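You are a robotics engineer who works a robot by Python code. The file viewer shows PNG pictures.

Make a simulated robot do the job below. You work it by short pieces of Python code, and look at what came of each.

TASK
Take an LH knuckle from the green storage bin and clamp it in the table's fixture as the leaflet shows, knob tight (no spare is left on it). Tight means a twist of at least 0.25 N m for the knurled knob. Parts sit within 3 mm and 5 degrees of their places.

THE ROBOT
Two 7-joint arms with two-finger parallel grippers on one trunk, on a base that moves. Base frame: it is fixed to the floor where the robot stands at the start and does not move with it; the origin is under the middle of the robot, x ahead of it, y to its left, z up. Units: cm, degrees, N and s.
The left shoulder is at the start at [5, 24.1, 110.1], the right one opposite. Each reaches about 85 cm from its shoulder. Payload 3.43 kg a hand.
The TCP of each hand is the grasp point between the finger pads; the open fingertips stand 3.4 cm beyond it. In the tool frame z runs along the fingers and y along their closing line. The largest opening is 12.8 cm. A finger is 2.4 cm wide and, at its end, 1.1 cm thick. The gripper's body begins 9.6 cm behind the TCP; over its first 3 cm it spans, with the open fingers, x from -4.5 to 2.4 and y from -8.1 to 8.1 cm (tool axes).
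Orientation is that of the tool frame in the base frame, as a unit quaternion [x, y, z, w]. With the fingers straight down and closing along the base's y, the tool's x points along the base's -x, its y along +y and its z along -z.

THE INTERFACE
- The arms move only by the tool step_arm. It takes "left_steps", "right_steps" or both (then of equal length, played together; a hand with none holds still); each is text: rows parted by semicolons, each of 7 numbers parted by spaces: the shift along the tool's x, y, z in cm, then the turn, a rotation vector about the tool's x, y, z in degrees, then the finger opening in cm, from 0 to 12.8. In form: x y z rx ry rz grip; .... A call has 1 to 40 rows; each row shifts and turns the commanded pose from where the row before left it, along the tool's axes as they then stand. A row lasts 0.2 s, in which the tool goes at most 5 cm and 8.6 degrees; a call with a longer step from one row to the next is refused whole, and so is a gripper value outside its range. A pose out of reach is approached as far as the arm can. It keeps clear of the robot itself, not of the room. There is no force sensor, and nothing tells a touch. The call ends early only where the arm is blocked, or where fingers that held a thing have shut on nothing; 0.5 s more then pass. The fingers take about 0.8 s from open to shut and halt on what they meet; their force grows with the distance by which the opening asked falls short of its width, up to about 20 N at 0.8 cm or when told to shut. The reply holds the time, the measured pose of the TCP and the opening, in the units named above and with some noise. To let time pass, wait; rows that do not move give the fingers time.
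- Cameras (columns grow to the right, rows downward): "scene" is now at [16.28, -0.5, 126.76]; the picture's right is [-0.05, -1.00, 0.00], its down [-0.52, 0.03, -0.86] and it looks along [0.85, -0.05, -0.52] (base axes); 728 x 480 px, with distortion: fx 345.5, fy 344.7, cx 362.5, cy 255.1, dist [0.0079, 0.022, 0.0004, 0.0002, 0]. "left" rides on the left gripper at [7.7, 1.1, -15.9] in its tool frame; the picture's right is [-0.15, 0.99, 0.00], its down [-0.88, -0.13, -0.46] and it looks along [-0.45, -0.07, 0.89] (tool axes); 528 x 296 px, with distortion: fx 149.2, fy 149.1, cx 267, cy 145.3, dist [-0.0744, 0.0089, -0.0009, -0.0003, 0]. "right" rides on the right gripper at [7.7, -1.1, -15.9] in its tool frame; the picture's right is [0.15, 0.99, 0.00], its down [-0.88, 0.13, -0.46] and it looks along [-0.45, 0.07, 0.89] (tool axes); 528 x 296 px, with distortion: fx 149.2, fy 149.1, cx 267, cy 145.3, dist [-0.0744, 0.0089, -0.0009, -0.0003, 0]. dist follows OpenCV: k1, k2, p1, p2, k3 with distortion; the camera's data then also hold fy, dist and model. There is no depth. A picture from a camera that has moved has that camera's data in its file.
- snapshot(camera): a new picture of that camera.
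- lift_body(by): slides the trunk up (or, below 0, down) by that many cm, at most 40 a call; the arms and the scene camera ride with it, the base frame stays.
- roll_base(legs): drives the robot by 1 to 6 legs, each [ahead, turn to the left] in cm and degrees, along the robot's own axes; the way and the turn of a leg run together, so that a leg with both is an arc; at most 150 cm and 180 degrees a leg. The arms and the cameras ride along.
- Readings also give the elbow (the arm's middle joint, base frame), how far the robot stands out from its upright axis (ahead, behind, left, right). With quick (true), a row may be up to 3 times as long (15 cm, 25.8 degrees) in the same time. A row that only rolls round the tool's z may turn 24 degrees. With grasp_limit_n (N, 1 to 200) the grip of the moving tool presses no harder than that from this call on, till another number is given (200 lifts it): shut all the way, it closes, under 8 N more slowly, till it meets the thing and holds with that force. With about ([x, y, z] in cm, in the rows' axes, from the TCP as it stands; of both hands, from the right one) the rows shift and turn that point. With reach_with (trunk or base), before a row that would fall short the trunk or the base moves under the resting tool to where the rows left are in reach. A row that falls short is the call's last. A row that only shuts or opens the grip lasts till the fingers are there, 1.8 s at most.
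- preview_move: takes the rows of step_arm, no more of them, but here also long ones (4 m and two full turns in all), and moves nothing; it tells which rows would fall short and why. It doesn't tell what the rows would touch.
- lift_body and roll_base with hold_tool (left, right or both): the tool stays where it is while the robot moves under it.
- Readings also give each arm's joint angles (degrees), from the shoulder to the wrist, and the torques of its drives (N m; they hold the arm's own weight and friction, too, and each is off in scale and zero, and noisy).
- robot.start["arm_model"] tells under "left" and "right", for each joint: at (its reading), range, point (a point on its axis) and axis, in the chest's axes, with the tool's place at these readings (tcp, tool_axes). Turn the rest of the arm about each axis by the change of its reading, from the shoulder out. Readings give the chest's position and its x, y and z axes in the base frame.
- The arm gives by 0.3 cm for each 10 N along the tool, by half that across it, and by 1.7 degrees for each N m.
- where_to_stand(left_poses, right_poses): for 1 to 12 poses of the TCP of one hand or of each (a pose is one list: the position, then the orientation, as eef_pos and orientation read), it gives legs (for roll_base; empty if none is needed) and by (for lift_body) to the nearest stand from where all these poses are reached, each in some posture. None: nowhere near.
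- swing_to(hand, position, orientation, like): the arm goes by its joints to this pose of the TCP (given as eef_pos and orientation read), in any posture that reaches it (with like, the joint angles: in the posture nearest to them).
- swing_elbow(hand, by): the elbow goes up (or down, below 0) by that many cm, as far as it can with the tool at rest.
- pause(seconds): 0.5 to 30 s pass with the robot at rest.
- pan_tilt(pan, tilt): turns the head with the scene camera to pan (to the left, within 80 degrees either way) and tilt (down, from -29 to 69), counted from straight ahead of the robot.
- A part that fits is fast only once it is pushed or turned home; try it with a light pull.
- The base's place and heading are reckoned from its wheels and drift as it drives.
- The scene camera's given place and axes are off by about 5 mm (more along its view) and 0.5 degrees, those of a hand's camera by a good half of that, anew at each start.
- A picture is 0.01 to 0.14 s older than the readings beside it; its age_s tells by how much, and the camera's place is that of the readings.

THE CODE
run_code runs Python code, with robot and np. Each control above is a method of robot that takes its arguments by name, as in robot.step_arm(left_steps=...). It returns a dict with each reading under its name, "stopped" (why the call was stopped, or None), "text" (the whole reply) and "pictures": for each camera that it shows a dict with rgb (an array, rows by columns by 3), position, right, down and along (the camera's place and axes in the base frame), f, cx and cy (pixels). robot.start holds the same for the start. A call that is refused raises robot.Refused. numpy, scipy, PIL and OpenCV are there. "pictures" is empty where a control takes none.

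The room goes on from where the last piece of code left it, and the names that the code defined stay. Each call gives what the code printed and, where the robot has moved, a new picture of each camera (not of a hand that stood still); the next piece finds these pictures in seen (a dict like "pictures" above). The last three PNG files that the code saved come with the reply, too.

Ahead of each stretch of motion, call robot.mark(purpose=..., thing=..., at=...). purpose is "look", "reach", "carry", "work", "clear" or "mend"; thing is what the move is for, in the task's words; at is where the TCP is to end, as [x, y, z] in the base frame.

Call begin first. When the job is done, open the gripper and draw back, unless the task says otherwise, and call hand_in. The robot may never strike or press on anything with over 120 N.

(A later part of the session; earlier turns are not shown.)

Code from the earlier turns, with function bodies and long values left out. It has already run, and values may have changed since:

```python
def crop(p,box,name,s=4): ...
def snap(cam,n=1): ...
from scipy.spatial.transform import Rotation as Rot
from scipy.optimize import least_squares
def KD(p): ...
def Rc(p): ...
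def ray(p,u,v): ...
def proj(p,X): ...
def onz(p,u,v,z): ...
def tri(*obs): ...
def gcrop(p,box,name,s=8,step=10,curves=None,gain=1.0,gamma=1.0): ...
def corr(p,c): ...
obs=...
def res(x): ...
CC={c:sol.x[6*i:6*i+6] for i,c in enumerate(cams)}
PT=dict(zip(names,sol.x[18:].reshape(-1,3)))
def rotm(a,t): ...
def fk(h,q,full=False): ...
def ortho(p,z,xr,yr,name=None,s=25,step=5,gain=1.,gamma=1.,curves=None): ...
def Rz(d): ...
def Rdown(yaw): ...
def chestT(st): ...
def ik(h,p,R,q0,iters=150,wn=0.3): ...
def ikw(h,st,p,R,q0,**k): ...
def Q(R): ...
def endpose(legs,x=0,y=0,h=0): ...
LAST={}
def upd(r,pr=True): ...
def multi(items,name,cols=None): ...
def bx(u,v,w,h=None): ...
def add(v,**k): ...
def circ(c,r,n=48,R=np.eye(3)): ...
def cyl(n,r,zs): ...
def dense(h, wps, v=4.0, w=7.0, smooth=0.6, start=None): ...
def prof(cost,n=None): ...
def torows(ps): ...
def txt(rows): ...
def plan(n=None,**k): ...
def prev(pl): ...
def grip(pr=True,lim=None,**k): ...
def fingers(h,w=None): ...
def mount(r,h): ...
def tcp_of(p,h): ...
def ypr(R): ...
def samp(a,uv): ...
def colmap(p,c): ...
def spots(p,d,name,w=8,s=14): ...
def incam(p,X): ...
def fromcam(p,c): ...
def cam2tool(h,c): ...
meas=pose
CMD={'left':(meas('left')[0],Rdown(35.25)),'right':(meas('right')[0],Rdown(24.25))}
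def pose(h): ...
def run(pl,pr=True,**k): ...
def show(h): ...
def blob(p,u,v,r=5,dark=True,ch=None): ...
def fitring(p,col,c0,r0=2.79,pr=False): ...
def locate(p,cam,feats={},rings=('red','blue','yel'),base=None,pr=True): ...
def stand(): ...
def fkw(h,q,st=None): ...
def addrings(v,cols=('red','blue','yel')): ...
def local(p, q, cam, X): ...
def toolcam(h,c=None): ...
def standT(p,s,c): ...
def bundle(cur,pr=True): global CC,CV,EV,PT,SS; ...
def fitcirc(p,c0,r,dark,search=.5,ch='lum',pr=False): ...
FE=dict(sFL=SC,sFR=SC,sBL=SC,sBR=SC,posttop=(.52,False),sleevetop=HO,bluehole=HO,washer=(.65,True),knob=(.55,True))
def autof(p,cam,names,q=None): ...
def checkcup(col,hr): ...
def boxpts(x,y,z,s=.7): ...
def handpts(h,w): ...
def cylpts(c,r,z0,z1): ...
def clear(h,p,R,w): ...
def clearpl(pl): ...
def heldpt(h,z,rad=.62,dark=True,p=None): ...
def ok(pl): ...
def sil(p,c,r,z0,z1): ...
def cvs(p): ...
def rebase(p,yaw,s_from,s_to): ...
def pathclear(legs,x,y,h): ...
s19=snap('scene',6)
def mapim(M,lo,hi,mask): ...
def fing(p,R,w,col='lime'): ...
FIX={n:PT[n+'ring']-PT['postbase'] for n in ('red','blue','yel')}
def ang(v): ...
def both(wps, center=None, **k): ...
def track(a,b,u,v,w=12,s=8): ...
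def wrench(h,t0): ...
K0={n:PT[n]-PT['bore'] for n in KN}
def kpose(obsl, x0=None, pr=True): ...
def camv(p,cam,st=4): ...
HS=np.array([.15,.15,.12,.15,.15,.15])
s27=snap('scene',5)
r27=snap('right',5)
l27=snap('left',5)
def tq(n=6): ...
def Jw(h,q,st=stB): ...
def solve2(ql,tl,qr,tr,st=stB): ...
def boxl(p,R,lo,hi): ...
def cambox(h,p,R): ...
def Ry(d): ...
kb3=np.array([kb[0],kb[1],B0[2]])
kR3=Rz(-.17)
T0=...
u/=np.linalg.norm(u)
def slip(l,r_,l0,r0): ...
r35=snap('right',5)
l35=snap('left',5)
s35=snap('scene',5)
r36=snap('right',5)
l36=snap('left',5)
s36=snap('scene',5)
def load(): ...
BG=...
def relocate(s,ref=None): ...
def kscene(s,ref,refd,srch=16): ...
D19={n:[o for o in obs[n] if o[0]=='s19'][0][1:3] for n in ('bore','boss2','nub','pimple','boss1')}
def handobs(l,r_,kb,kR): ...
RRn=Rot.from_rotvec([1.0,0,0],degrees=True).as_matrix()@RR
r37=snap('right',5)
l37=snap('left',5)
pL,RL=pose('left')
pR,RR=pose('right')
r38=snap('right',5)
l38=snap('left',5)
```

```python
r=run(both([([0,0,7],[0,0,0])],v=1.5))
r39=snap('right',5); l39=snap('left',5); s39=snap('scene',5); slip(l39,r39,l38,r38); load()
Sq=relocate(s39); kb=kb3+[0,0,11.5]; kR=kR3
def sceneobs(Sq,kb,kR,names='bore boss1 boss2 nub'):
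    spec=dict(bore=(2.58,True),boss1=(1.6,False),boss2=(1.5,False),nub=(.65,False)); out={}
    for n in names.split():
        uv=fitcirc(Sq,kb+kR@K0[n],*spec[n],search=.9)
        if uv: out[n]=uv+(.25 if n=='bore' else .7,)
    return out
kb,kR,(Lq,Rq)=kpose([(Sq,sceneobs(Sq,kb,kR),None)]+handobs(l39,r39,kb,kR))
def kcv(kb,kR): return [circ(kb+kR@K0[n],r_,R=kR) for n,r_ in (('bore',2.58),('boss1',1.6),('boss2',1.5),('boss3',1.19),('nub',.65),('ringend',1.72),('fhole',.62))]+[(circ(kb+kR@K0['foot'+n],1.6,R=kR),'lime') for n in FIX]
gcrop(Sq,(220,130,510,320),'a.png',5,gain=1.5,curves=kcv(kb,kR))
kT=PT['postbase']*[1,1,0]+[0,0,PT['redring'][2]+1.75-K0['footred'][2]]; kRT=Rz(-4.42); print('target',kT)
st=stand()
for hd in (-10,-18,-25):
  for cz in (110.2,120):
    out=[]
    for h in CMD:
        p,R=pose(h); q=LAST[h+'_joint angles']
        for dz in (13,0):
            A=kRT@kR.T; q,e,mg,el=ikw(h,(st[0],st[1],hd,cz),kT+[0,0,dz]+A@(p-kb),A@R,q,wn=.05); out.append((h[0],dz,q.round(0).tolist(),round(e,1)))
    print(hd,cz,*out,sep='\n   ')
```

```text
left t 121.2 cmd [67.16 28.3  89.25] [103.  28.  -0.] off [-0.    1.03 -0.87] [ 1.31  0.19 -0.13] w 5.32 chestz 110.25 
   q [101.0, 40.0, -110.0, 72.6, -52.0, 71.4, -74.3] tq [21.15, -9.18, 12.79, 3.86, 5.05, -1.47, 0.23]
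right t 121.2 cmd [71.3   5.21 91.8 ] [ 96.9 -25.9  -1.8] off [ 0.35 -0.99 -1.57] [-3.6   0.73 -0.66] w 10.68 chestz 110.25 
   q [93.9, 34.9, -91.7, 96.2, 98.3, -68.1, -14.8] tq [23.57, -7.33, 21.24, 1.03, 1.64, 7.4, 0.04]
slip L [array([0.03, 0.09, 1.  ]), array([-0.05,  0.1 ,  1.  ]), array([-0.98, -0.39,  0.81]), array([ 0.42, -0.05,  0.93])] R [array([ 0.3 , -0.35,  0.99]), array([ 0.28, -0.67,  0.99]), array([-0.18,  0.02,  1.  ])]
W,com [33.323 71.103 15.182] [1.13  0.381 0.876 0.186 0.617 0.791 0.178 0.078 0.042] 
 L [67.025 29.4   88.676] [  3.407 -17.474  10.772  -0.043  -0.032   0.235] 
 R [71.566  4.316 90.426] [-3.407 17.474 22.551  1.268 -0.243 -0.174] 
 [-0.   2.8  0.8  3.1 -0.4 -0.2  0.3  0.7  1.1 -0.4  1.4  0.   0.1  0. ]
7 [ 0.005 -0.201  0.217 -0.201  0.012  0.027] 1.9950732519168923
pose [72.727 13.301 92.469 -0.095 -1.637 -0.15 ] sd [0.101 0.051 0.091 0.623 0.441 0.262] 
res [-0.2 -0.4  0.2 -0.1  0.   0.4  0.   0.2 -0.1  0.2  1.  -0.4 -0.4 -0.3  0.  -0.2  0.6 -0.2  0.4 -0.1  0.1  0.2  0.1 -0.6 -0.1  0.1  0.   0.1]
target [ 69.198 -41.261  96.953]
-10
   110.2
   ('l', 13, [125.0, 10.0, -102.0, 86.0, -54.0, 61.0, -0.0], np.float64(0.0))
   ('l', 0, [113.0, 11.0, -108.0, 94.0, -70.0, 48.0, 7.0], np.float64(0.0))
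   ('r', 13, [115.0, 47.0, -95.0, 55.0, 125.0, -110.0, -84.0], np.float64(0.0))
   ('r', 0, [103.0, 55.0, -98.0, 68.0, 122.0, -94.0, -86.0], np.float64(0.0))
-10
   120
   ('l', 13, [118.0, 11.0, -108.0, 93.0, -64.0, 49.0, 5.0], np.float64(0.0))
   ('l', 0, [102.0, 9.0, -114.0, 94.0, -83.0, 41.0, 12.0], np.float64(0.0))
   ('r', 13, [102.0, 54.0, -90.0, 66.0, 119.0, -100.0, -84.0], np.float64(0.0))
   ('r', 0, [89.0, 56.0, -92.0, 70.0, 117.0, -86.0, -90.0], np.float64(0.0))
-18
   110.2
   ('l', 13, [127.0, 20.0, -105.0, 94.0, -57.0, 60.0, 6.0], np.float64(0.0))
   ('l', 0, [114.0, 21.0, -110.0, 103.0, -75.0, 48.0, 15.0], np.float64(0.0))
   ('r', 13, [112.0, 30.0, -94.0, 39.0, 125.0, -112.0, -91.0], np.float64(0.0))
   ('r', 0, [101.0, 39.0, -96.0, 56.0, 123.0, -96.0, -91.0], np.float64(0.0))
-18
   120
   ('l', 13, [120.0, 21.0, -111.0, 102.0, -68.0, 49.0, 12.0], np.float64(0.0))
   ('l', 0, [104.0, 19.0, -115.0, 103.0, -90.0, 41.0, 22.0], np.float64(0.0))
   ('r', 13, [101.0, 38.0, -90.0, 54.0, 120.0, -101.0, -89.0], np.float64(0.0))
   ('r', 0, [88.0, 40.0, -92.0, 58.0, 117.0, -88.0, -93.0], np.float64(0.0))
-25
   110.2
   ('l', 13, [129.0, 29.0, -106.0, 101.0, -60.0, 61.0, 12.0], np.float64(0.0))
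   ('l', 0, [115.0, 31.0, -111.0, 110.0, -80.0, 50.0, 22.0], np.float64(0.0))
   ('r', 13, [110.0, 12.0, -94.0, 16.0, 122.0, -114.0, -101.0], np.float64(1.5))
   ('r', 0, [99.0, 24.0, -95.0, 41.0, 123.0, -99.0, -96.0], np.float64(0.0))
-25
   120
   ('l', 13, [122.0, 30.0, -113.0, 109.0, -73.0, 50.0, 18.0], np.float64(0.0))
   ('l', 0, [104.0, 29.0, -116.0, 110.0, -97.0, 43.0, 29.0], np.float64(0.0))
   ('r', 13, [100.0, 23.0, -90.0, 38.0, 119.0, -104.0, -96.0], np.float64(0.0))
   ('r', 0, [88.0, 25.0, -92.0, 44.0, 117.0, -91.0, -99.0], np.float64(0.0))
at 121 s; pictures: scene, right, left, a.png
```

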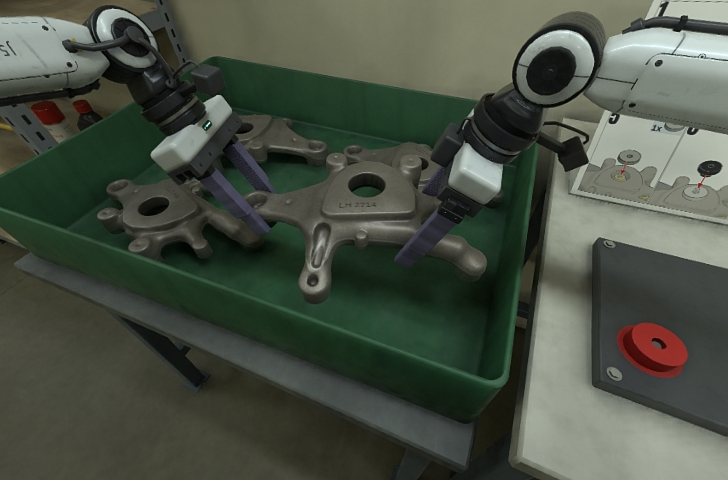

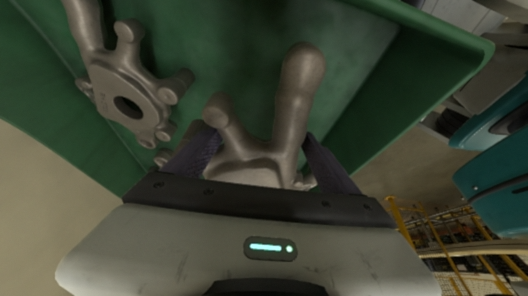

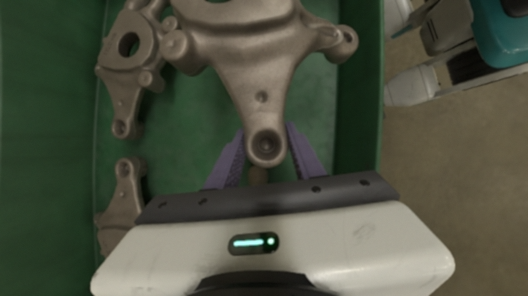

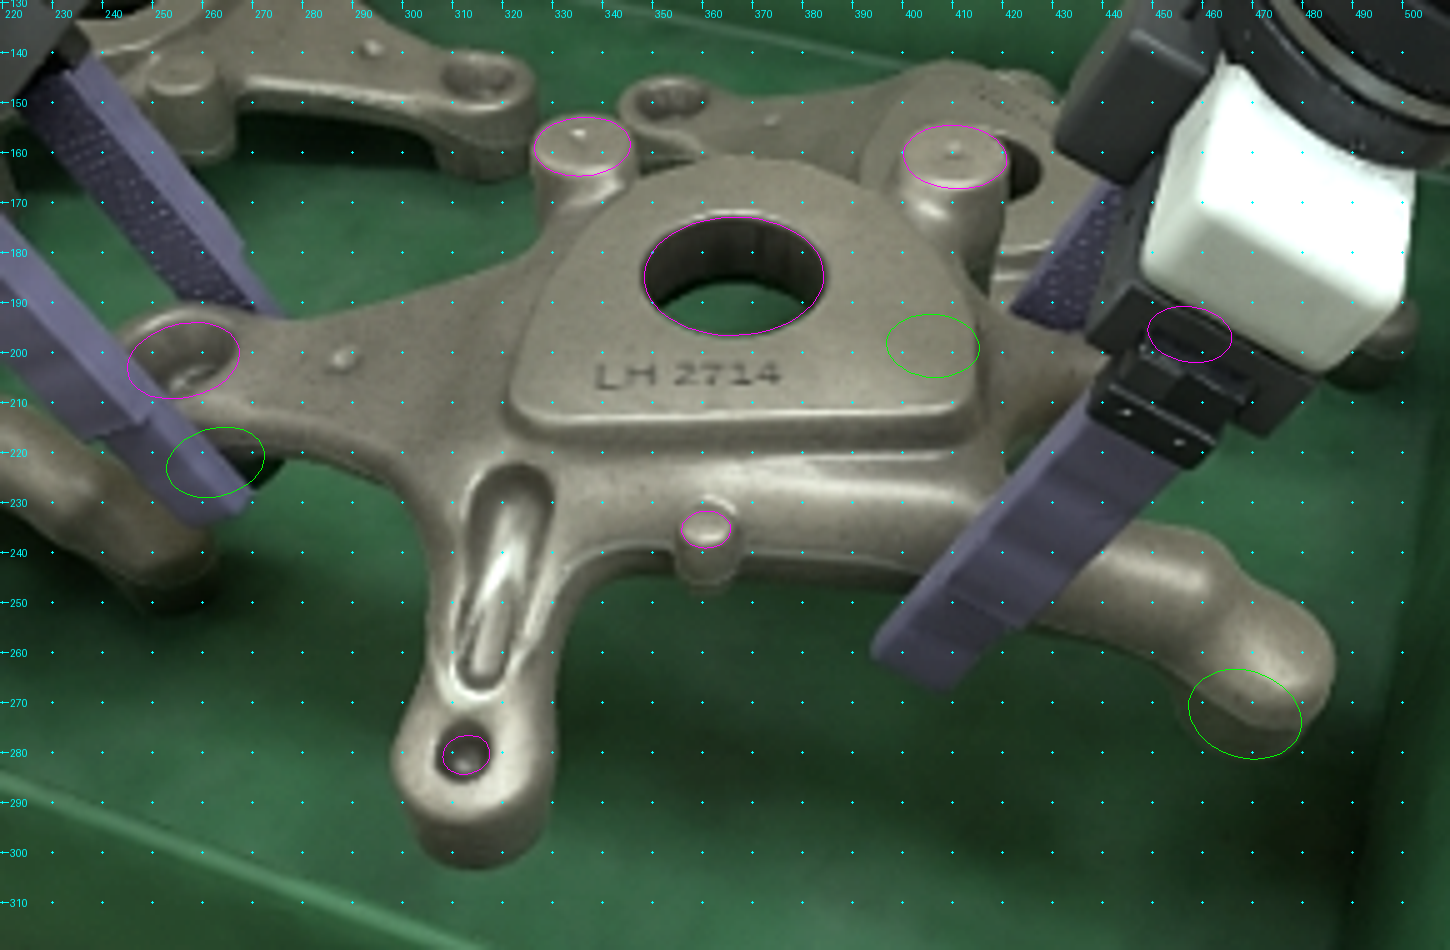

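```python
def held_ok(l0,r0,lim=2.0):
    global lN,rN
    lN=snap('left',4); rN=snap('right',4); a,b=slip(lN,rN,l0,r0); load()
    return a[0] is not None and b[0] is not None and b[2] is not None and max(abs(a[0][:2]).max(),abs(b[0][:2]).max(),abs(b[2][:2]).max())<lim
r=run(both([([0,0,9],[0,0,0])],v=1.8))
if held_ok(l39,r39):
    z0=LAST['chest position'][2]; r=upd(robot.lift_body(by=9),False); dz=LAST['chest position'][2]-z0; print(dz,r['stopped'])
    for h in CMD: CMD[h]=(CMD[h][0]+[0,0,dz],CMD[h][1]); show(h)
    print(held_ok(l39,r39))
```

```text
left t 123.0 cmd [67.16 28.3  98.25] [103.  28.  -0.] off [ 0.03  1.1  -0.84] [ 1.09  0.27 -0.15] w 5.32 chestz 110.3 
   q [109.5, 38.9, -108.2, 70.0, -48.8, 80.5, -71.4] tq [21.63, -9.66, 12.81, 3.21, 5.41, -1.79, 0.35]
right t 123.0 cmd [ 71.3    5.21 100.8 ] [ 96.9 -25.9  -1.8] off [ 0.35 -0.87 -1.57] [-3.78  0.72 -0.64] w 10.68 chestz 110.3 
   q [102.0, 33.2, -86.8, 92.2, 105.7, -77.6, -15.0] tq [23.73, -7.23, 20.82, -1.75, 1.98, 7.81, 0.01]
slip L [array([-0.03,  0.04,  1.  ]), array([-0.07,  0.09,  1.  ]), array([0.08, 0.09, 0.94]), array([-0.35, -0.57,  0.75])] R [array([0.53, 0.34, 0.98]), array([-0.2 , -0.84,  0.99]), array([0.1 , 0.02, 0.99])]
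W,com [34.384 70.948 15.407] [1.135 0.36  0.85  0.183 0.603 0.789 0.171 0.077 0.042] 
 L [67.295 29.385 97.628] [  3.872 -18.757  11.08   -0.03    0.098   0.292] 
 R [71.826  4.32  99.4  ] [-3.872 18.757 23.305  1.397 -0.229 -0.172] 
 [-0.3  3.5  1.2  2.7 -0.3  0.2 -0.1  0.6  1.9  0.4  5.4 -0.3  0.2  0.8]
8.670000000000002 None
left t 124.7 cmd [ 67.16  28.3  106.92] [103.  28.  -0.] off [ 0.11  1.1  -0.65] [ 1.26  0.2  -0.15] w 5.32 chestz 118.97 
   q [110.0, 38.8, -108.8, 69.9, -48.3, 80.6, -71.4] tq [21.92, -10.71, 13.09, 2.74, 5.52, -1.63, 0.28]
right t 124.7 cmd [ 71.3    5.21 109.47] [ 96.9 -25.9  -1.8] off [ 0.5  -0.79 -1.25] [-3.75  0.8  -0.57] w 10.68 chestz 118.97 
   q [102.7, 33.1, -87.3, 91.9, 106.4, -77.4, -15.3] tq [24.04, -7.04, 20.92, -1.75, 2.01, 7.58, -0.01]
slip L [array([-0.01,  0.11,  1.  ]), array([-0.01,  0.1 ,  1.  ]), array([0.3 , 1.39, 0.82]), array([ 0.15, -0.87,  0.67])] R [array([0.54, 0.46, 0.97]), array([-1.25, -1.34,  0.95]), array([ 0.16, -0.05,  0.99])]
W,com [36.593 70.504 14.834] [1.135 0.333 0.8   0.183 0.602 0.79  0.171 0.077 0.041] 
 L [ 67.315  29.45  106.46 ] [  3.748 -18.887  12.285   0.044   0.198   0.181] 
 R [ 71.923   4.412 108.366] [-3.748 18.887 24.308  1.054 -0.174 -0.113] 
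 [ 0.1  5.4  1.5  4.4 -0.4  0.1  0.1  0.6  1.5  0.4  5.  -0.3  0.2  0.7]
True
at 125 s; pictures: scene, right, left
```

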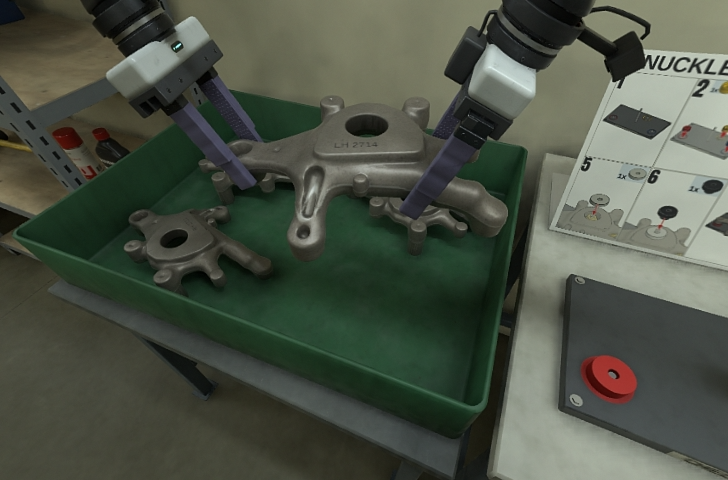

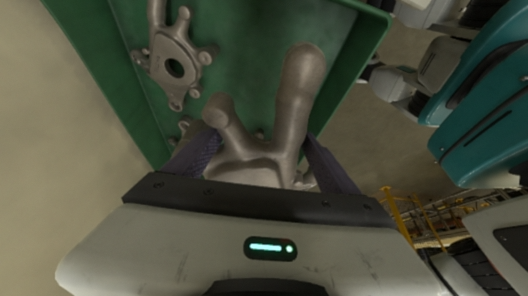

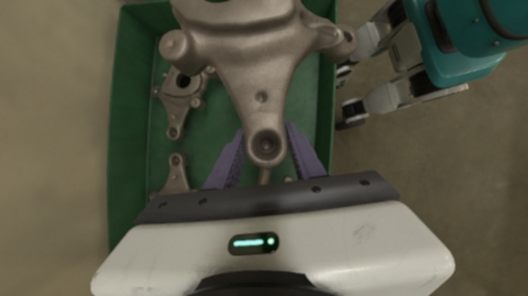

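```python
import re
def probe(h):
    p,R=pose(h); c,Rb=chestT(stand()); sh=c+Rb@[5,24.12 if h=='left' else -24.12,0]; w=p-23.6*R[:,2]; A=[];b=[]
    sg_=1 if h=='left' else -1
    for d in ([1,0,0],[1,0,-.6],[1,0,-1.2],[1,.6*sg_,-.3],[1,1.4*sg_,-.5],[1,-.2*sg_,-.3],[1,.6*sg_,-1]):
        d=Rb@np.array(d,float); d/=np.linalg.norm(d); sft=R.T@(sh+66*d-w)
        t=robot.preview_move(**{h+'_steps':txt([np.r_[sft,0,0,0,0]])})['text']; m=re.search(r'short by ([\d.]+) cm and ([\d.]+)',t)
        if m and float(m.group(2))<.5: A.append(np.r_[d,1]); b.append(float(m.group(1)))
    x=np.linalg.lstsq(np.array(A),np.array(b),rcond=None)[0] if len(b)>3 else None; print(h,b,'cmd offset',x,'meas offset',meas(h)[0]-p)
for h in CMD: probe(h)
kbN=kb+[0.1,0,17.85]
pl=both([(kT+[0,0,13.3]-kbN,[0,0,-4.3])],center=kbN,v=2.5); prev(pl);
```

```text
left [6.5, 8.9, 8.0, 8.8, 8.2, 8.9, 8.2] cmd offset [ 4.145  3.724 -3.396  2.392] meas offset [ 0.107  1.097 -0.655]
right [6.3, 7.4, 6.8, 7.4, 6.8, 6.9, 6.7] cmd offset [ 4.215  0.006 -1.998  2.715] meas offset [ 0.499 -0.79  -1.255]
rows [24, 24] left hand would fall short: row 21, 22, 23, 24 (row 21: the arm would meet the robot's body; short by 1.2 cm and 0.0 degrees; no clear posture reaches the last pose from here; it does with the tool turned by [-9.0, -11.0, 5.0] degrees about the base axes; with reach_with the robot looks for a place from which the rows are in reach)
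at 125 s; pictures: scene
```

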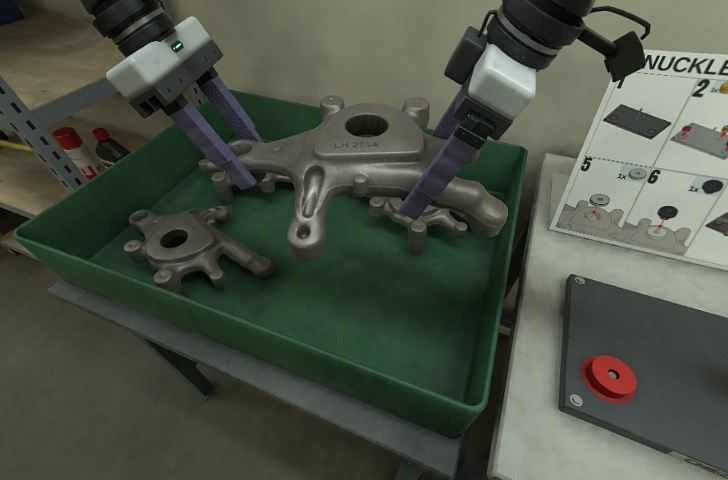

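```python
def probe(h):
    p,R=pose(h); c,Rb=chestT(stand()); sg_=1 if h=='left' else -1; sh=c+Rb@[5,24.12*sg_,0]; w=p-23.6*R[:,2]; A=[];b=[]
    for d in ([1,0,0],[1,0,-.6],[1,0,-1.4],[1,.6*sg_,-.2],[1,1.4*sg_,-.5],[1,-.25*sg_,-.3],[1,.6*sg_,-1]):
        d=Rb@np.array(d,float); d/=np.linalg.norm(d); rows=[np.r_[R.T@(sh+58.5*d-w)/14,0,0,0,0]]*14+[np.r_[R.T@d*.25,0,0,0,0]]*26
        t=robot.preview_move(**{h+'_steps':txt(rows)})['text']; m=re.search(r'\(row (\d+): (.*?); short by ([\d.]+) cm and ([\d.]+)',t)
        if m: print(m.groups(),end=' ')
        if m and int(m.group(1))>15: A.append(np.r_[-d,1]); b.append(58.5+(int(m.group(1))-14)*.25-float(m.group(3)))
    A=np.array(A);b=np.array(b); print('\n',h,b,'free',np.linalg.lstsq(A,b,rcond=None)[0],'fixed r',np.linalg.lstsq(A[:,:3],b-61.13,rcond=None)[0],'meas offset',meas(h)[0]-p)
for h in CMD: probe(h)
```

```text
('24', 'joint 4 at its end (1 is at the shoulder)', '0.4', '0.0') ('25', 'the arm is stretched', '0.4', '0.0') ('26', 'joint 4 at its end (1 is at the shoulder)', '0.5', '0.0') ('25', 'joint 4 at its end (1 is at the shoulder)', '0.4', '0.0') ('28', 'joint 4 at its end (1 is at the shoulder)', '0.5', '0.0') ('25', 'joint 4 at its end (1 is at the shoulder)', '0.5', '0.0') ('27', 'joint 4 at its end (1 is at the shoulder)', '0.5', '0.0') 
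 left [60.6  60.85 61.   60.85 61.5  60.75 61.25] free [ 1.32   0.191 -0.072 61.949] fixed r [ 0.668 -0.334  0.306] meas offset [ 0.107  1.097 -0.655]
('25', 'joint 4 at its end (1 is at the shoulder)', '0.5', '0.0') ('25', 'the arm is stretched', '0.4', '0.0') ('27', 'joint 4 at its end (1 is at the shoulder)', '0.5', '0.0') ('28', 'the arm is stretched', '0.5', '0.0') ('28', 'the arm is stretched', '0.5', '0.0') ('26', 'joint 4 at its end (1 is at the shoulder)', '0.5', '0.0') ('25', 'joint 4 at its end (1 is at the shoulder)', '0.4', '0.0') 
 right [60.75 60.85 61.25 61.5  61.5  61.   60.85] free [ 1.382  0.615 -0.645 62.502] fixed r [-0.018  0.555 -0.013] meas offset [ 0.499 -0.79  -1.255]
at 125 s; pictures: scene
```

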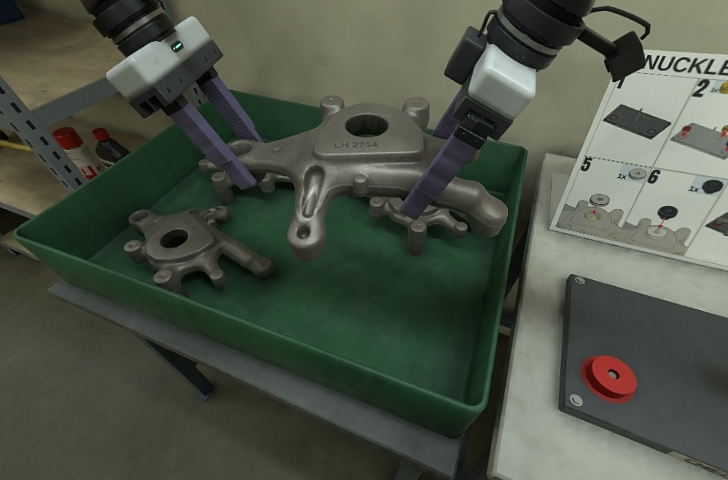

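```python
def ride(st0):
    c0,R0=chestT(st0); c1,R1=chestT(stand()); A=R1@R0.T
    for h in CMD: CMD[h]=(c1+A@(CMD[h][0]-c0),A@CMD[h][1]); show(h)
    return lambda p,R:(c1+A@(p-c0),A@R)
l40,r40=lN,rN; st0=stand()
r=upd(robot.roll_base(legs=[[0,-25]]),False); print(r['stopped'],stand()); F=ride(st0); kb,kR=F(kbN,kR)
print(held_ok(l40,r40),kb,Rot.from_matrix(kR).as_rotvec(degrees=True))
```

```text
None (22.59, -7.67, np.float64(-3.9737661159974027), 118.97)
left t 126.5 cmd [ 78.08   6.41 106.92] [78.4 28.  -0. ] off [ 0.59  0.97 -0.55] [ 1.18 -0.33 -0.05] w 5.32 chestz 118.97 
   q [110.1, 38.9, -108.7, 70.0, -48.4, 80.6, -71.3] tq [21.07, -10.49, 13.18, 3.05, 5.69, -1.89, 0.24]
right t 126.5 cmd [ 72.22 -16.3  109.47] [ 72.3 -25.9  -1.8] off [ 0.1  -0.95 -1.14] [-3.03  2.25 -0.55] w 10.68 chestz 118.97 
   q [102.7, 33.1, -87.2, 91.9, 106.4, -77.4, -15.4] tq [23.62, -6.51, 20.44, -1.88, 1.77, 7.71, 0.04]
slip L [array([ 0.1 , -0.2 ,  0.98]), array([ 0.06, -0.04,  0.99]), array([ 2.8 , -2.01,  0.31]), array([0.3, 0.5, 0.9])] R [array([0.66, 0.28, 0.89]), array([-1.55, -1.56,  0.72]), array([0.72, 0.04, 0.89])]
W,com [33.517 76.65  -8.296] [1.136 0.385 0.874 0.215 0.592 0.79  0.171 0.077 0.042] 
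 L [ 78.714   7.417 106.577] [ -4.778 -18.788  10.85   -0.307   0.013   0.245] 
 R [ 72.458 -17.26  108.435] [ 4.778 18.788 22.667  0.983 -0.828 -0.248] 
 [ 0.5  5.2  0.8  3.6 -0.3  0.2 -0.   0.5  0.7  0.5  5.1 -0.3  0.2  0.8]
True [ 76.98   -9.587 110.319] [ -0.445  -1.591 -24.786]
at 126 s; pictures: scene, right, left
```

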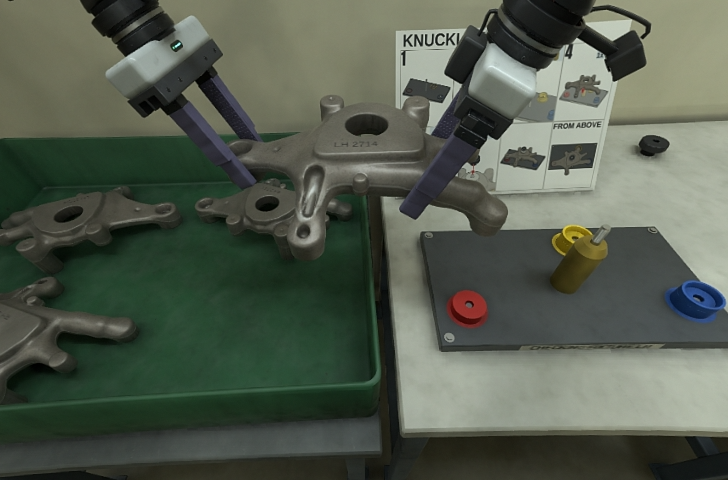

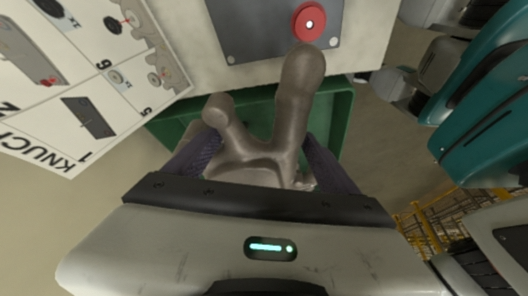

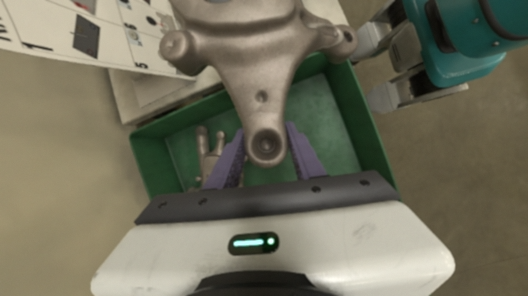

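```python
s41=snap('scene',5); l41,r41=lN,rN
r=upd(robot.pan_tilt(pan=-28,tilt=46),False); s42=snap('scene',5)
def fitstand(s,guess=None,names='sFL sFR sBL sBR posttop'):
    q0=corr(s,CC['scene']); x=np.array(SS[4] if guess is None else guess,float)
    for srch in (1.2,.3):
        q=standT(q0,x,(70,-45)); f={n:fitcirc(q,PT[n],*FE[n],search=srch) for n in names.split()}; f={n:v for n,v in f.items() if v}
        X=np.array([PT[n] for n in f]); U=np.array(list(f.values()))
        so=least_squares(lambda x:np.r_[((proj(standT(q0,x,(70,-45)),X)-U)/.3).ravel(),x/[2,2,.25,.3,.3,1.5]],x,loss='soft_l1',f_scale=1.5); x=so.x
    print(list(f),x,so.fun.round(1)); return x
SS[5]=fitstand(s42); S42=camv(s42,'scene',5)
def w2o(p,R,st):
    A=Rot.from_rotvec(SS[st][3:],degrees=True).as_matrix(); c=np.array([70,-45,86.]); return A.T@(p-c-SS[st][:3])+c,A.T@R
def o2w(p,R,st):
    A=Rot.from_rotvec(SS[st][3:],degrees=True).as_matrix(); c=np.array([70,-45,86.]); return A@(p-c)+c+SS[st][:3],A@R
def handobs(l,r_,kb,kR,st=5,ln='',rn=''):
    Lq=camv(l,'left',st); Rq=camv(r_,'right',st); P=lambda n:kb+kR@K0[n]
    dl=dict(ringend=fitcirc(Lq,P('ringend'),1.72,True,search=.8),boss2=fitcirc(Lq,P('boss2'),1.5,False,search=.6),fhole=fitcirc(Lq,P('fhole'),.62,True,search=.6)); dr=dict(boss3=fitcirc(Rq,P('boss3'),1.19,False,search=.8))
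    dl={n:v+((.3,) if n=='ringend' else (.9,)) for n,v in dl.items() if v}; dr={n:v+(.7,) for n,v in dr.items() if v}
    dl.update(autof(l,'left',ln,q=Lq)); dr.update(autof(r_,'right',rn,q=Rq))
    return [(Lq,dl,HS),(Rq,dr,HS)]
kw,kRw=o2w(kb,kR,5); S41=locate(s41,'scene',autof(s41,'scene','sFL sBL sBR posttop',q=camv(s41,'scene',5)),rings=(),base=camv(s41,'scene',5))
kw,kRw,_=kpose([(S41,sceneobs(S41,kw,kRw),None)]+handobs(l41,r41,kw,kRw,rn='sFL sBL'),x0=np.r_[kw,Rot.from_matrix(kRw).as_rotvec(degrees=True)])
gcrop(S41,(200,80,530,280),'a.png',4,gain=1.2,curves=kcv(kw,kRw),step=0)
kb,kR=w2o(kw,kRw,5); tb,tR=w2o(kT+[0,0,13.3],kRT,5); rv=Rot.from_matrix(tR@kR.T).as_rotvec(degrees=True); print(kb,tb,rv)
pl=both([(tb-kb,rv)],center=kb,v=2.0); ok(pl)
```

```text
['sFL', 'sFR', 'sBL', 'sBR', 'posttop'] [ 0.02   0.032  0.006 -0.303 -0.192 -0.172] [ 0.4 -0.4  0.5 -0.5 -0.9 -0.3  0.1 -0.2 -0.2  2.   0.   0.   0.  -1.  -0.6 -0.1]
['sFL', 'sBL', 'sBR', 'posttop']
scene corr [ 0.004  0.146  0.261  0.113  0.041 -0.018] res [[0.7, 0.0], [-0.1, -0.5], [0.3, -0.1], [-3.0, 0.5]]
[]
['sFL', 'sBL']
pose [ 77.096  -9.4   110.221  -1.932  -1.797 -25.117] sd [0.098 0.026 0.061 0.483 0.377 0.24 ] 
res [ 0.3 -0.4 -2.1  0.1  0.4 -0.4 -0.1 -0.7  0.1 -0.6  0.6  0.3 -0.5  0.9  0.6 -0.2  0.4 -0.5 -0.8  0.4  0.8 -1.1  2.3 -0.1  0.1  0.1  0.4 -1.1 -1.1
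  0.8  0.2 -0.6]
[ 77.052  -9.539 110.379] [ 69.249 -41.423 110.269] [ 2.059  1.613 20.7  ]
rows [19, 19] every row is in reach
at 128 s; pictures: scene, a.png
```

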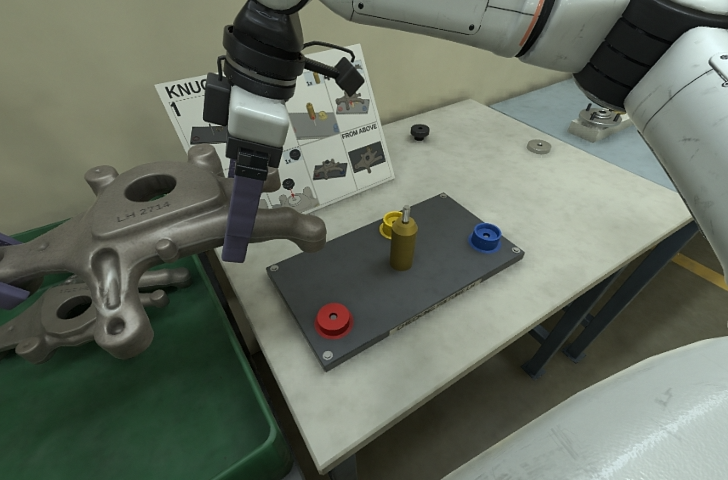

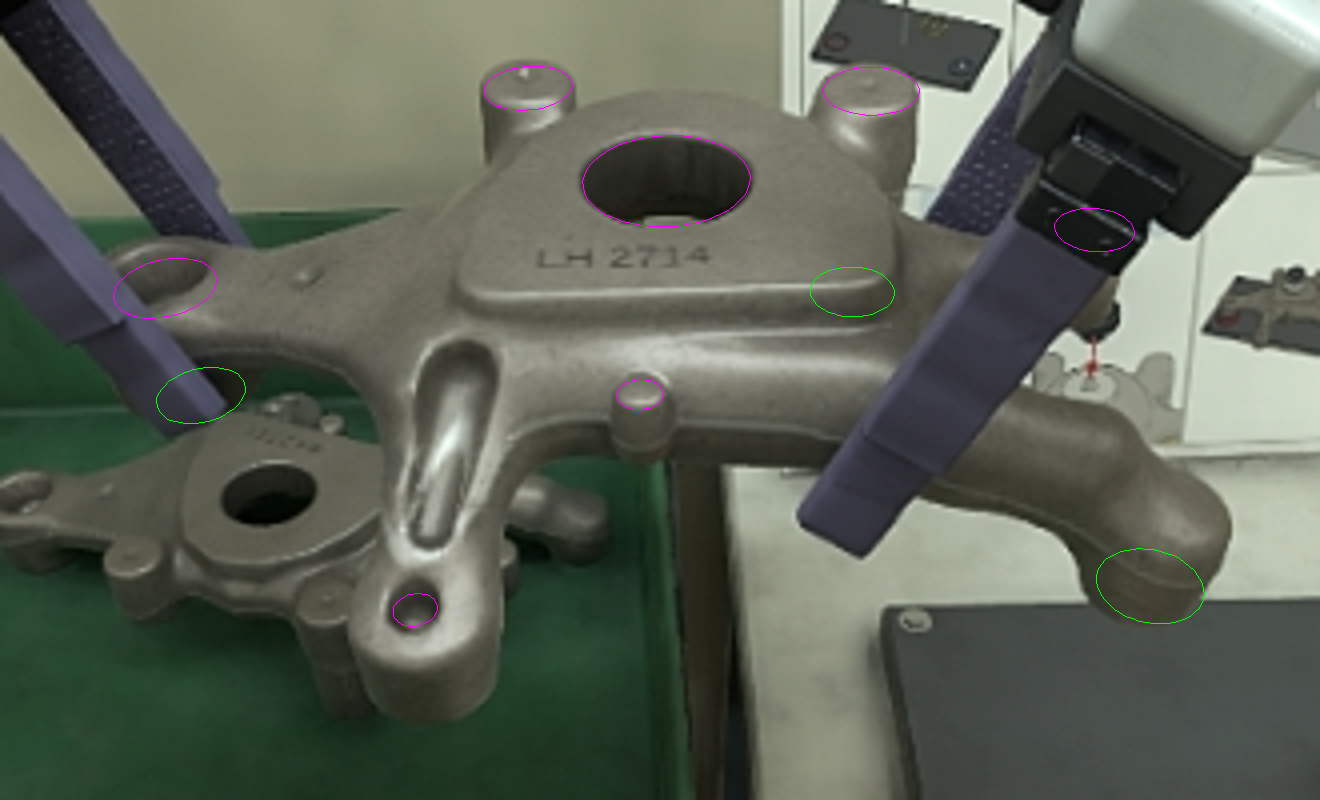

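```python
rv=[1.0,1.5,20.6]
pl=both([(tb-kb,rv)],center=kb,v=1.8)
r=run(pl)
print(held_ok(l41,r41))
def measure(kw,kRw,ln='sFL sBL',rn='sFR sBR',sn='bore boss1 boss2 nub'):
    global sM,Sq,Lq,Rq
    sM=snap('scene',5); l=snap('left',5); r_=snap('right',5); b=dict(S42,rgb=sM['rgb'])
    Sq=locate(sM,'scene',autof(sM,'scene','sFL sFR sBL sBR washer knob',q=b),rings=(),base=S42)
    kw,kRw,(Lq,Rq)=kpose([(Sq,sceneobs(Sq,kw,kRw,sn),None)]+handobs(l,r_,kw,kRw,ln=ln,rn=rn),x0=np.r_[kw,Rot.from_matrix(kRw).as_rotvec(degrees=True)])
    print('bore err',kw-kT,'rot err',Rot.from_matrix(kRw@kRT.T).as_rotvec(degrees=True),{n:(kw+kRw@K0['foot'+n]-PT[n+'ring']-[0,0,1.75]).round(2).tolist() for n in FIX})
    cv=kcv(kw,kRw)+[(circ(PT[n+'ring']+[0,0,1.75 if n=='red' else 2.75],2.43),'cyan') for n in FIX]+[(circ(PT['posttop'],.55),'cyan')]
    gcrop(Sq,(230,80,560,380),'a.png',4,gain=1.3,curves=cv,step=0)
    multi([(Lq,(120,0,420,200),4,dict(gain=1.3,curves=cv,step=0)),(Rq,(120,0,420,200),4,dict(gain=1.3,curves=cv,step=0))],'b.png',1)
    return kw,kRw
kw,kRw=measure(kT+[0,0,13.3],kRT)
```

```text
left t 132.6 cmd [ 64.5  -26.09 107.14] [99.7 27.   1.7] off [ 0.18  0.68 -0.71] [ 2.33  0.2  -0.82] w 5.32 chestz 118.8 
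   q [121.7, 1.1, -111.4, 85.3, -51.6, 50.5, -5.9] tq [19.73, 1.63, 14.48, -8.15, 1.02, -7.06, 0.3]
right t 132.6 cmd [ 67.08 -49.45 109.32] [ 92.1 -26.7   0. ] off [ 0.04 -1.25 -0.91] [-2.77  1.41 -1.2 ] w 10.71 chestz 118.8 
   q [98.5, 63.8, -81.1, 71.8, 113.3, -105.4, -79.6] tq [19.18, -9.58, 14.9, 4.66, 7.48, 1.12, -0.18]
slip L [array([-0.07,  0.89,  0.99]), array([0.1 , 0.8 , 0.97]), array([-1.61,  0.19,  0.95]), array([ 1.32, -0.86,  0.92])] R [array([6.18, 8.99, 0.62]), array([-2.2 , -5.38,  0.37]), array([-0.17, -0.03,  0.92])]
W,com [ 30.327  68.051 -41.898] [1.208 0.419 1.026 0.184 0.696 0.847 0.197 0.076 0.049] 
 L [ 64.685 -25.468 106.458] [  4.085 -20.399  11.602  -1.335  -0.249   0.428] 
 R [ 67.17  -50.714 108.479] [-4.085 20.399 18.725  1.492 -0.224  0.096] 
 [ 3.6 -3.6  2.5  5.7 -1.6 -0.7  2.   1.4  3.7 -0.8 -0.1  0.1 -0.7 -0.8]
False
['sFL', 'sFR', 'sBL', 'sBR', 'washer', 'knob']
scene corr [ 0.312 -0.034  0.015 -0.033 -0.23   0.046] res [[0.2, -0.1], [0.4, 0.1], [0.0, -0.0], [-1.8, 0.1], [0.3, 1.0], [-0.9, -0.9]]
['sFL', 'sBL']
['sFR']
pose [ 68.946 -41.533 110.6    -0.509  -0.053  -4.9  ] sd [0.047 0.043 0.041 0.472 0.388 0.207] 
res [-0.4  0.4 -0.1  0.2  0.3 -1.   0.1  0.5 -0.  -0.3 -0.5  0.   0.2 -0.8  0.4  0.6  0.1  0.4  0.3  0.4 -0.1 -0.6  0.5 -0.  -1.4 -0.5  0.7 -0.4  0.
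 -1.  -1.1  1.4  0.2 -0.6]
bore err [-0.252 -0.272 13.646] rot err [-0.511 -0.033 -0.48 ] {'red': [-0.13, -0.32, 13.5], 'blue': [-0.37, -0.31, 13.8], 'yel': [-0.28, -0.41, 13.69]}
at 133 s; pictures: scene, right, left, a.png, b.png
```

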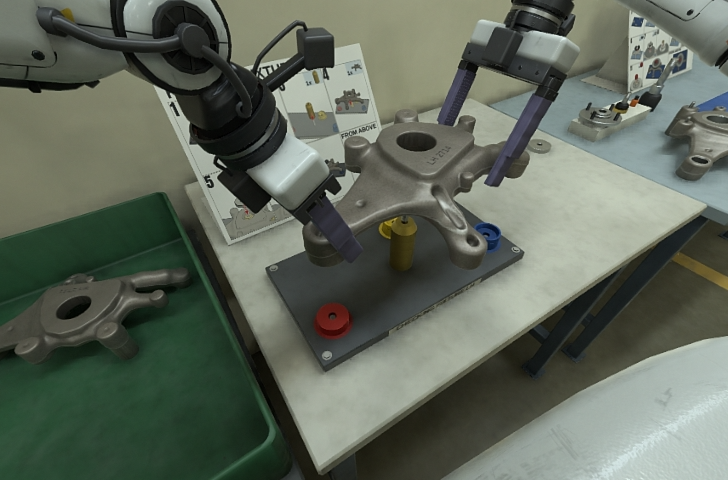

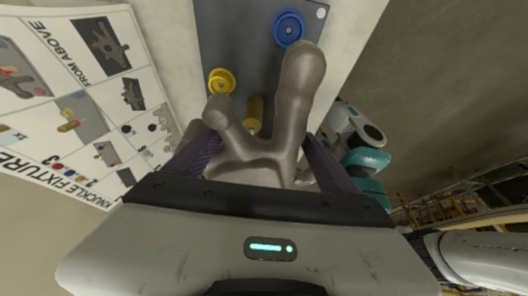

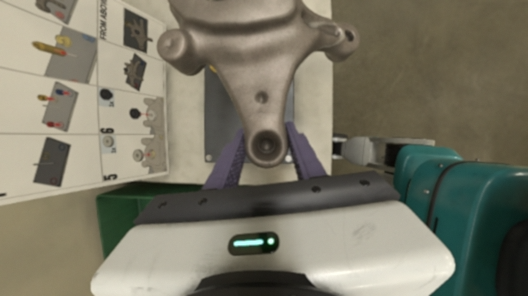

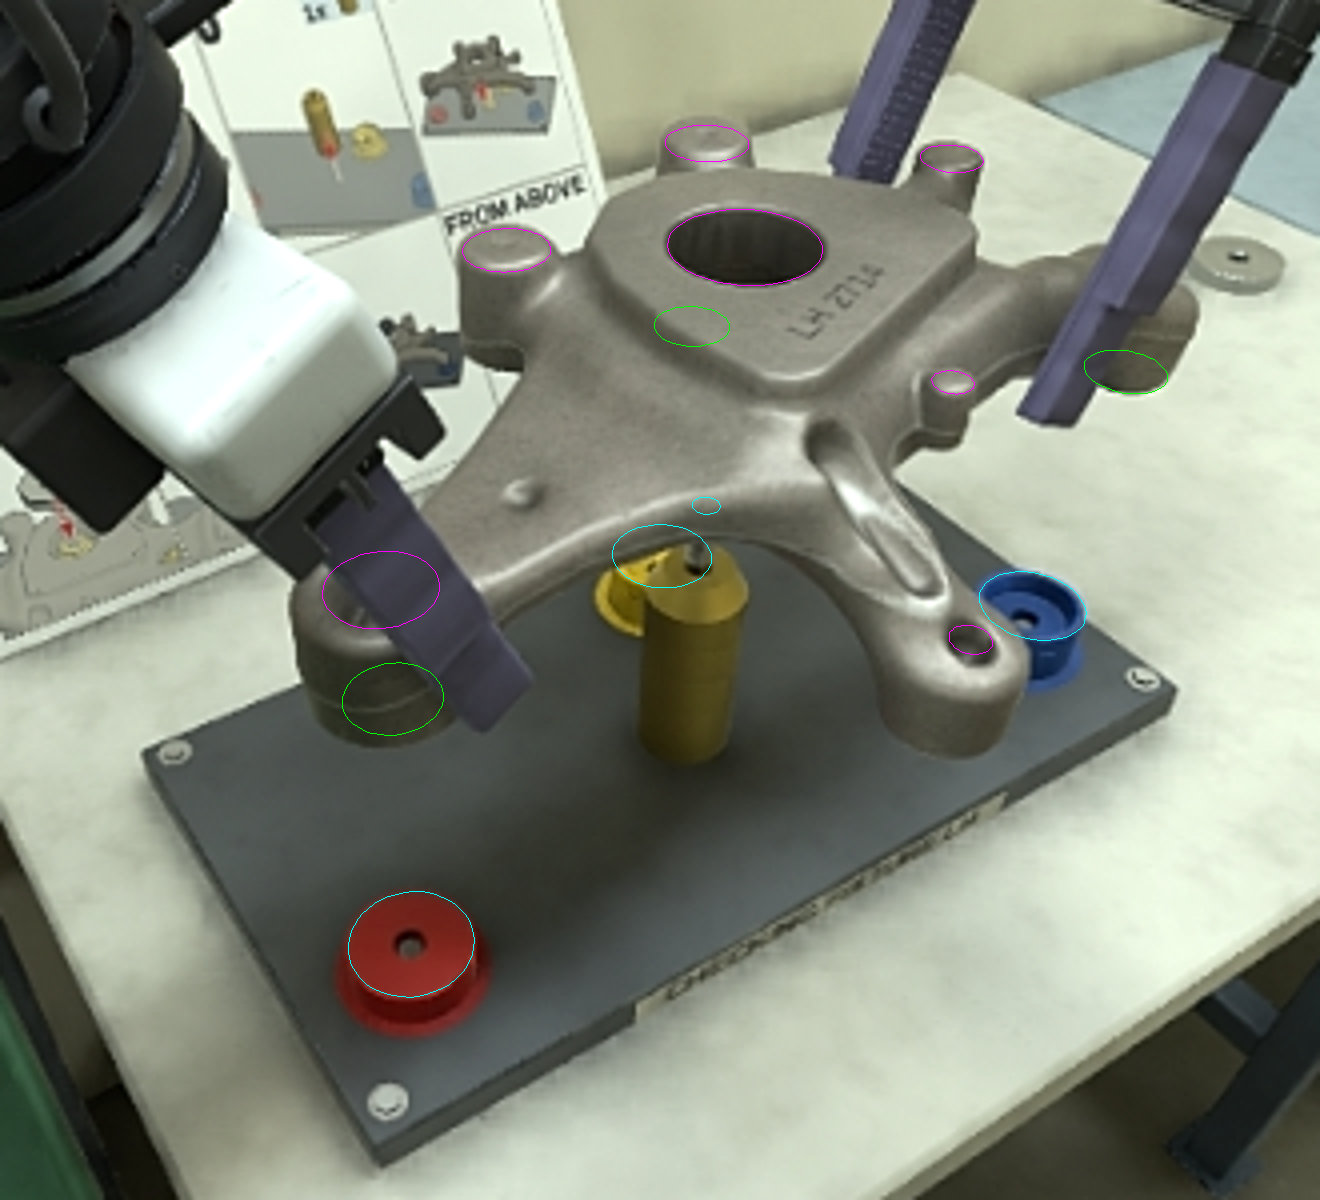

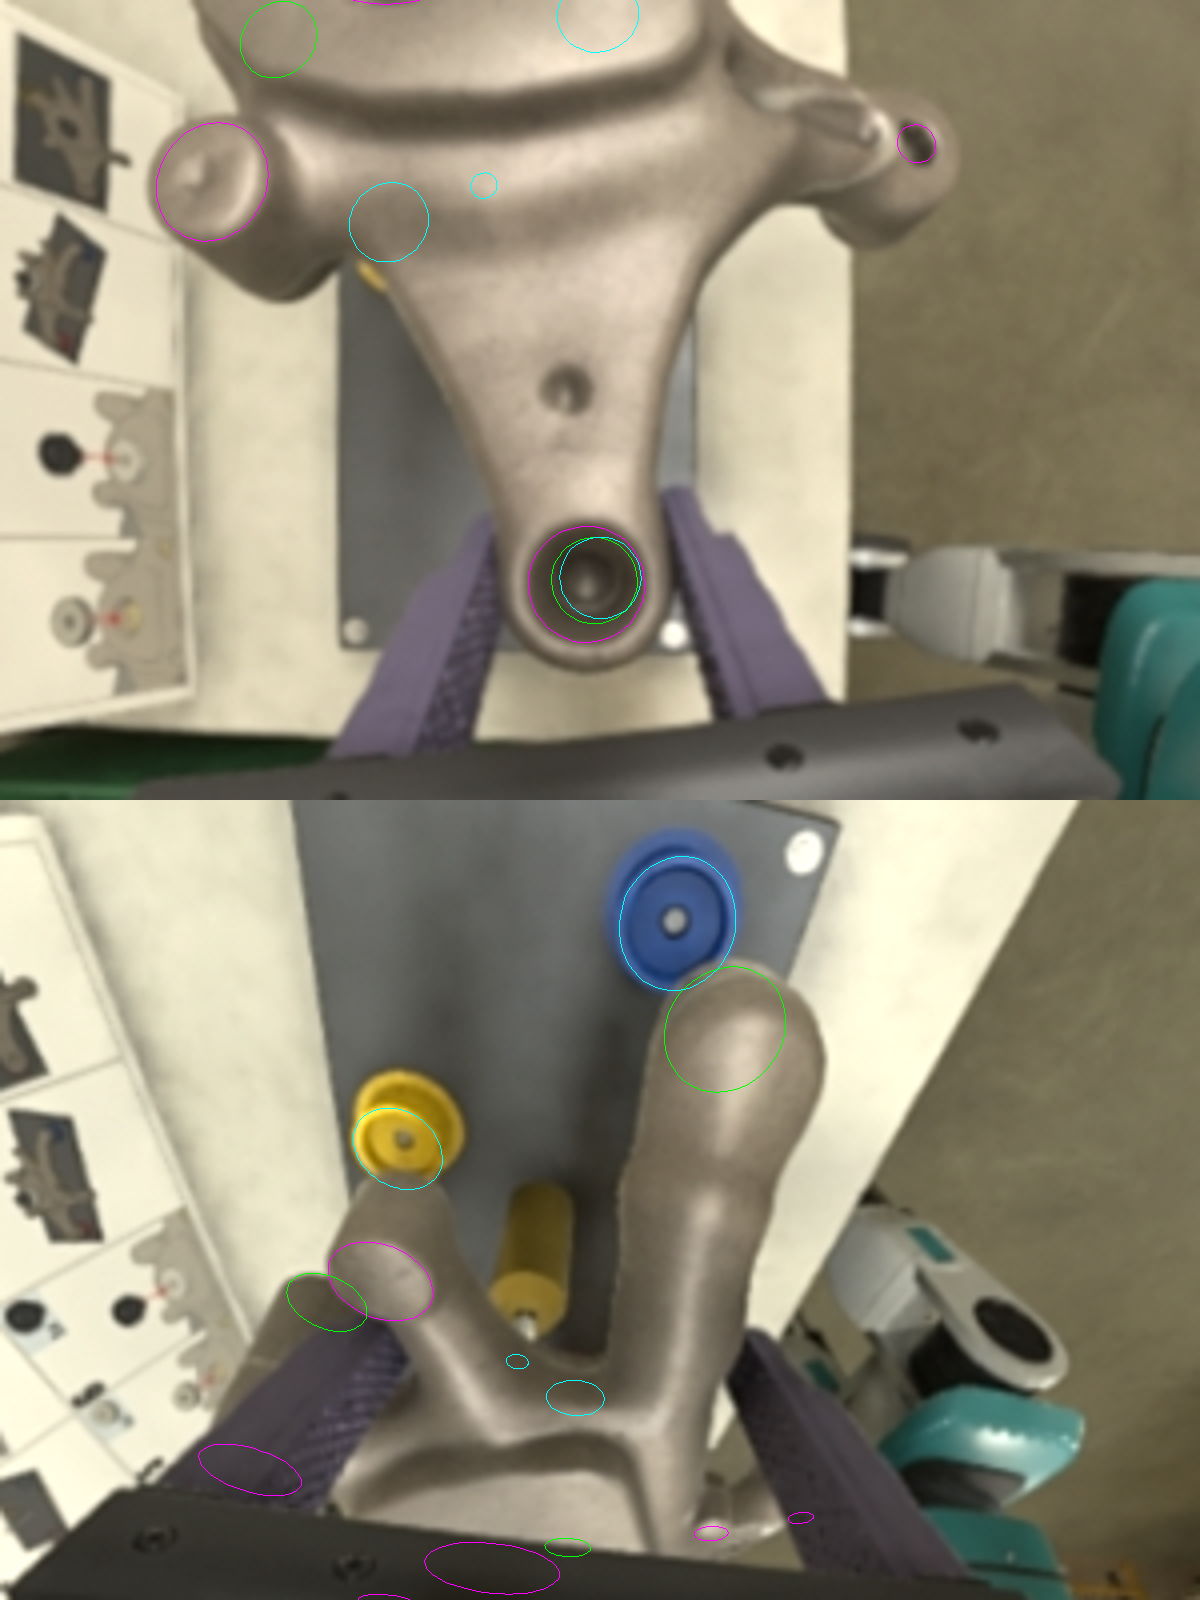

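```python
print(kw, kRw)
show('left'); show('right'); print(stand())
```

```text
[ 68.946 -41.533 110.6  ] [[ 0.996  0.085 -0.001]
 [-0.085  0.996  0.009]
 [ 0.001 -0.009  1.   ]]
left t 132.6 cmd [ 64.5  -26.09 107.14] [99.7 27.   1.7] off [ 0.18  0.68 -0.71] [ 2.33  0.2  -0.82] w 5.32 chestz 118.8 
   q [121.7, 1.1, -111.4, 85.3, -51.6, 50.5, -5.9] tq [19.73, 1.63, 14.48, -8.15, 1.02, -7.06, 0.3]
right t 132.6 cmd [ 67.08 -49.45 109.32] [ 92.1 -26.7   0. ] off [ 0.04 -1.25 -0.91] [-2.77  1.41 -1.2 ] w 10.71 chestz 118.8 
   q [98.5, 63.8, -81.1, 71.8, 113.3, -105.4, -79.6] tq [19.18, -9.58, 14.9, 4.66, 7.48, 1.12, -0.18]
(22.45, -7.95, np.float64(-4.014175695411026), 118.8)
at 133 s; pictures: none, as the robot has not moved
```

```python
print({k:np.round(v,2).tolist() for k,v in K0.items()})
print({k:np.round(v,2).tolist() for k,v in PT.items()})
print(SS[5])
kw,kRw=measure(kw,kRw)
```

```text
{'bore': [0.0, 0.0, 0.0], 'boss1': [8.42, -3.91, -0.64], 'boss2': [4.1, 6.88, -0.26], 'boss3': [4.17, -12.52, -1.5], 'ringend': [-5.83, 16.14, -4.0], 'nub': [-8.04, -2.61, -1.54], 'fhole': [-14.89, 1.43, -5.12], 'pimple': [-4.76, 10.77, -3.2], 'footred': [-5.91, 16.23, -8.52], 'footblue': [-3.03, -17.3, -8.52], 'footyel': [8.38, -3.87, -8.52]}
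{'redring': [64.58, -24.61, 86.68], 'redpin': [64.58, -24.6, 87.87], 'sFL': [59.95, -21.01, 86.84], 'sFR': [59.93, -61.46, 86.83], 'sBL': [80.37, -21.02, 86.81], 'sBR': [80.33, -61.49, 86.84], 'bluering': [64.82, -58.27, 86.68], 'bluepin': [64.83, -58.28, 87.85], 'yelring': [77.25, -45.77, 86.68], 'red': [55.99, -99.36, 86.45], 'washer': [84.53, -100.01, 85.8], 'sleevetop': [95.5, -74.68, 94.56], 'bore': [72.44, 13.31, 81.02], 'boss1': [80.86, 9.4, 80.39], 'boss2': [76.55, 20.19, 80.76], 'boss3': [76.61, 0.78, 79.52], 'yelhole': [94.7, -84.5, 86.44], 'bluehole': [96.38, -65.07, 86.41], 'knob': [107.1, -76.4, 87.86], 'postbase': [69.2, -41.26, 86.67], 'yelpin': [77.25, -45.77, 87.91], 'posttop': [69.19, -41.26, 99.64], 'held6': [64.85, -25.01, 105.06], 'held7': [64.5, -24.84, 91.21], 'ringend': [66.61, 29.45, 77.02], 'nub': [64.4, 10.7, 79.48], 'fhole': [57.55, 14.74, 75.91], 'pimple': [67.68, 24.08, 77.82]}
[ 0.02   0.032  0.006 -0.303 -0.192 -0.172]
['sFL', 'sFR', 'sBL', 'sBR', 'washer', 'knob']
scene corr [ 0.213 -0.327  0.035 -0.325 -0.134 -0.003] res [[0.3, -0.0], [0.3, -0.0], [-0.1, -0.2], [-2.0, -0.3], [0.3, 0.3], [-0.4, 0.3]]
['sFL', 'sBL']
['sFR']
pose [ 68.995 -41.522 110.614  -0.575   0.198  -4.86 ] sd [0.047 0.042 0.041 0.471 0.394 0.209] 
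res [-0.3  0.7  0.1 -0.   0.2 -1.   0.5  0.6 -0.1 -0.2 -0.7  0.1  0.4 -1.1  0.3  0.5  0.3  0.3  0.   0.4 -0.  -0.6  0.3  0.2 -1.7 -0.3  1.  -0.5 -0.1
 -0.9 -1.4  1.4  0.2 -0.5]
bore err [-0.204 -0.262 13.66 ] rot err [-0.567  0.219 -0.44 ] {'red': [-0.13, -0.33, 13.51], 'blue': [-0.34, -0.31, 13.85], 'yel': [-0.27, -0.4, 13.67]}
at 133 s; pictures: a.png, b.png
```

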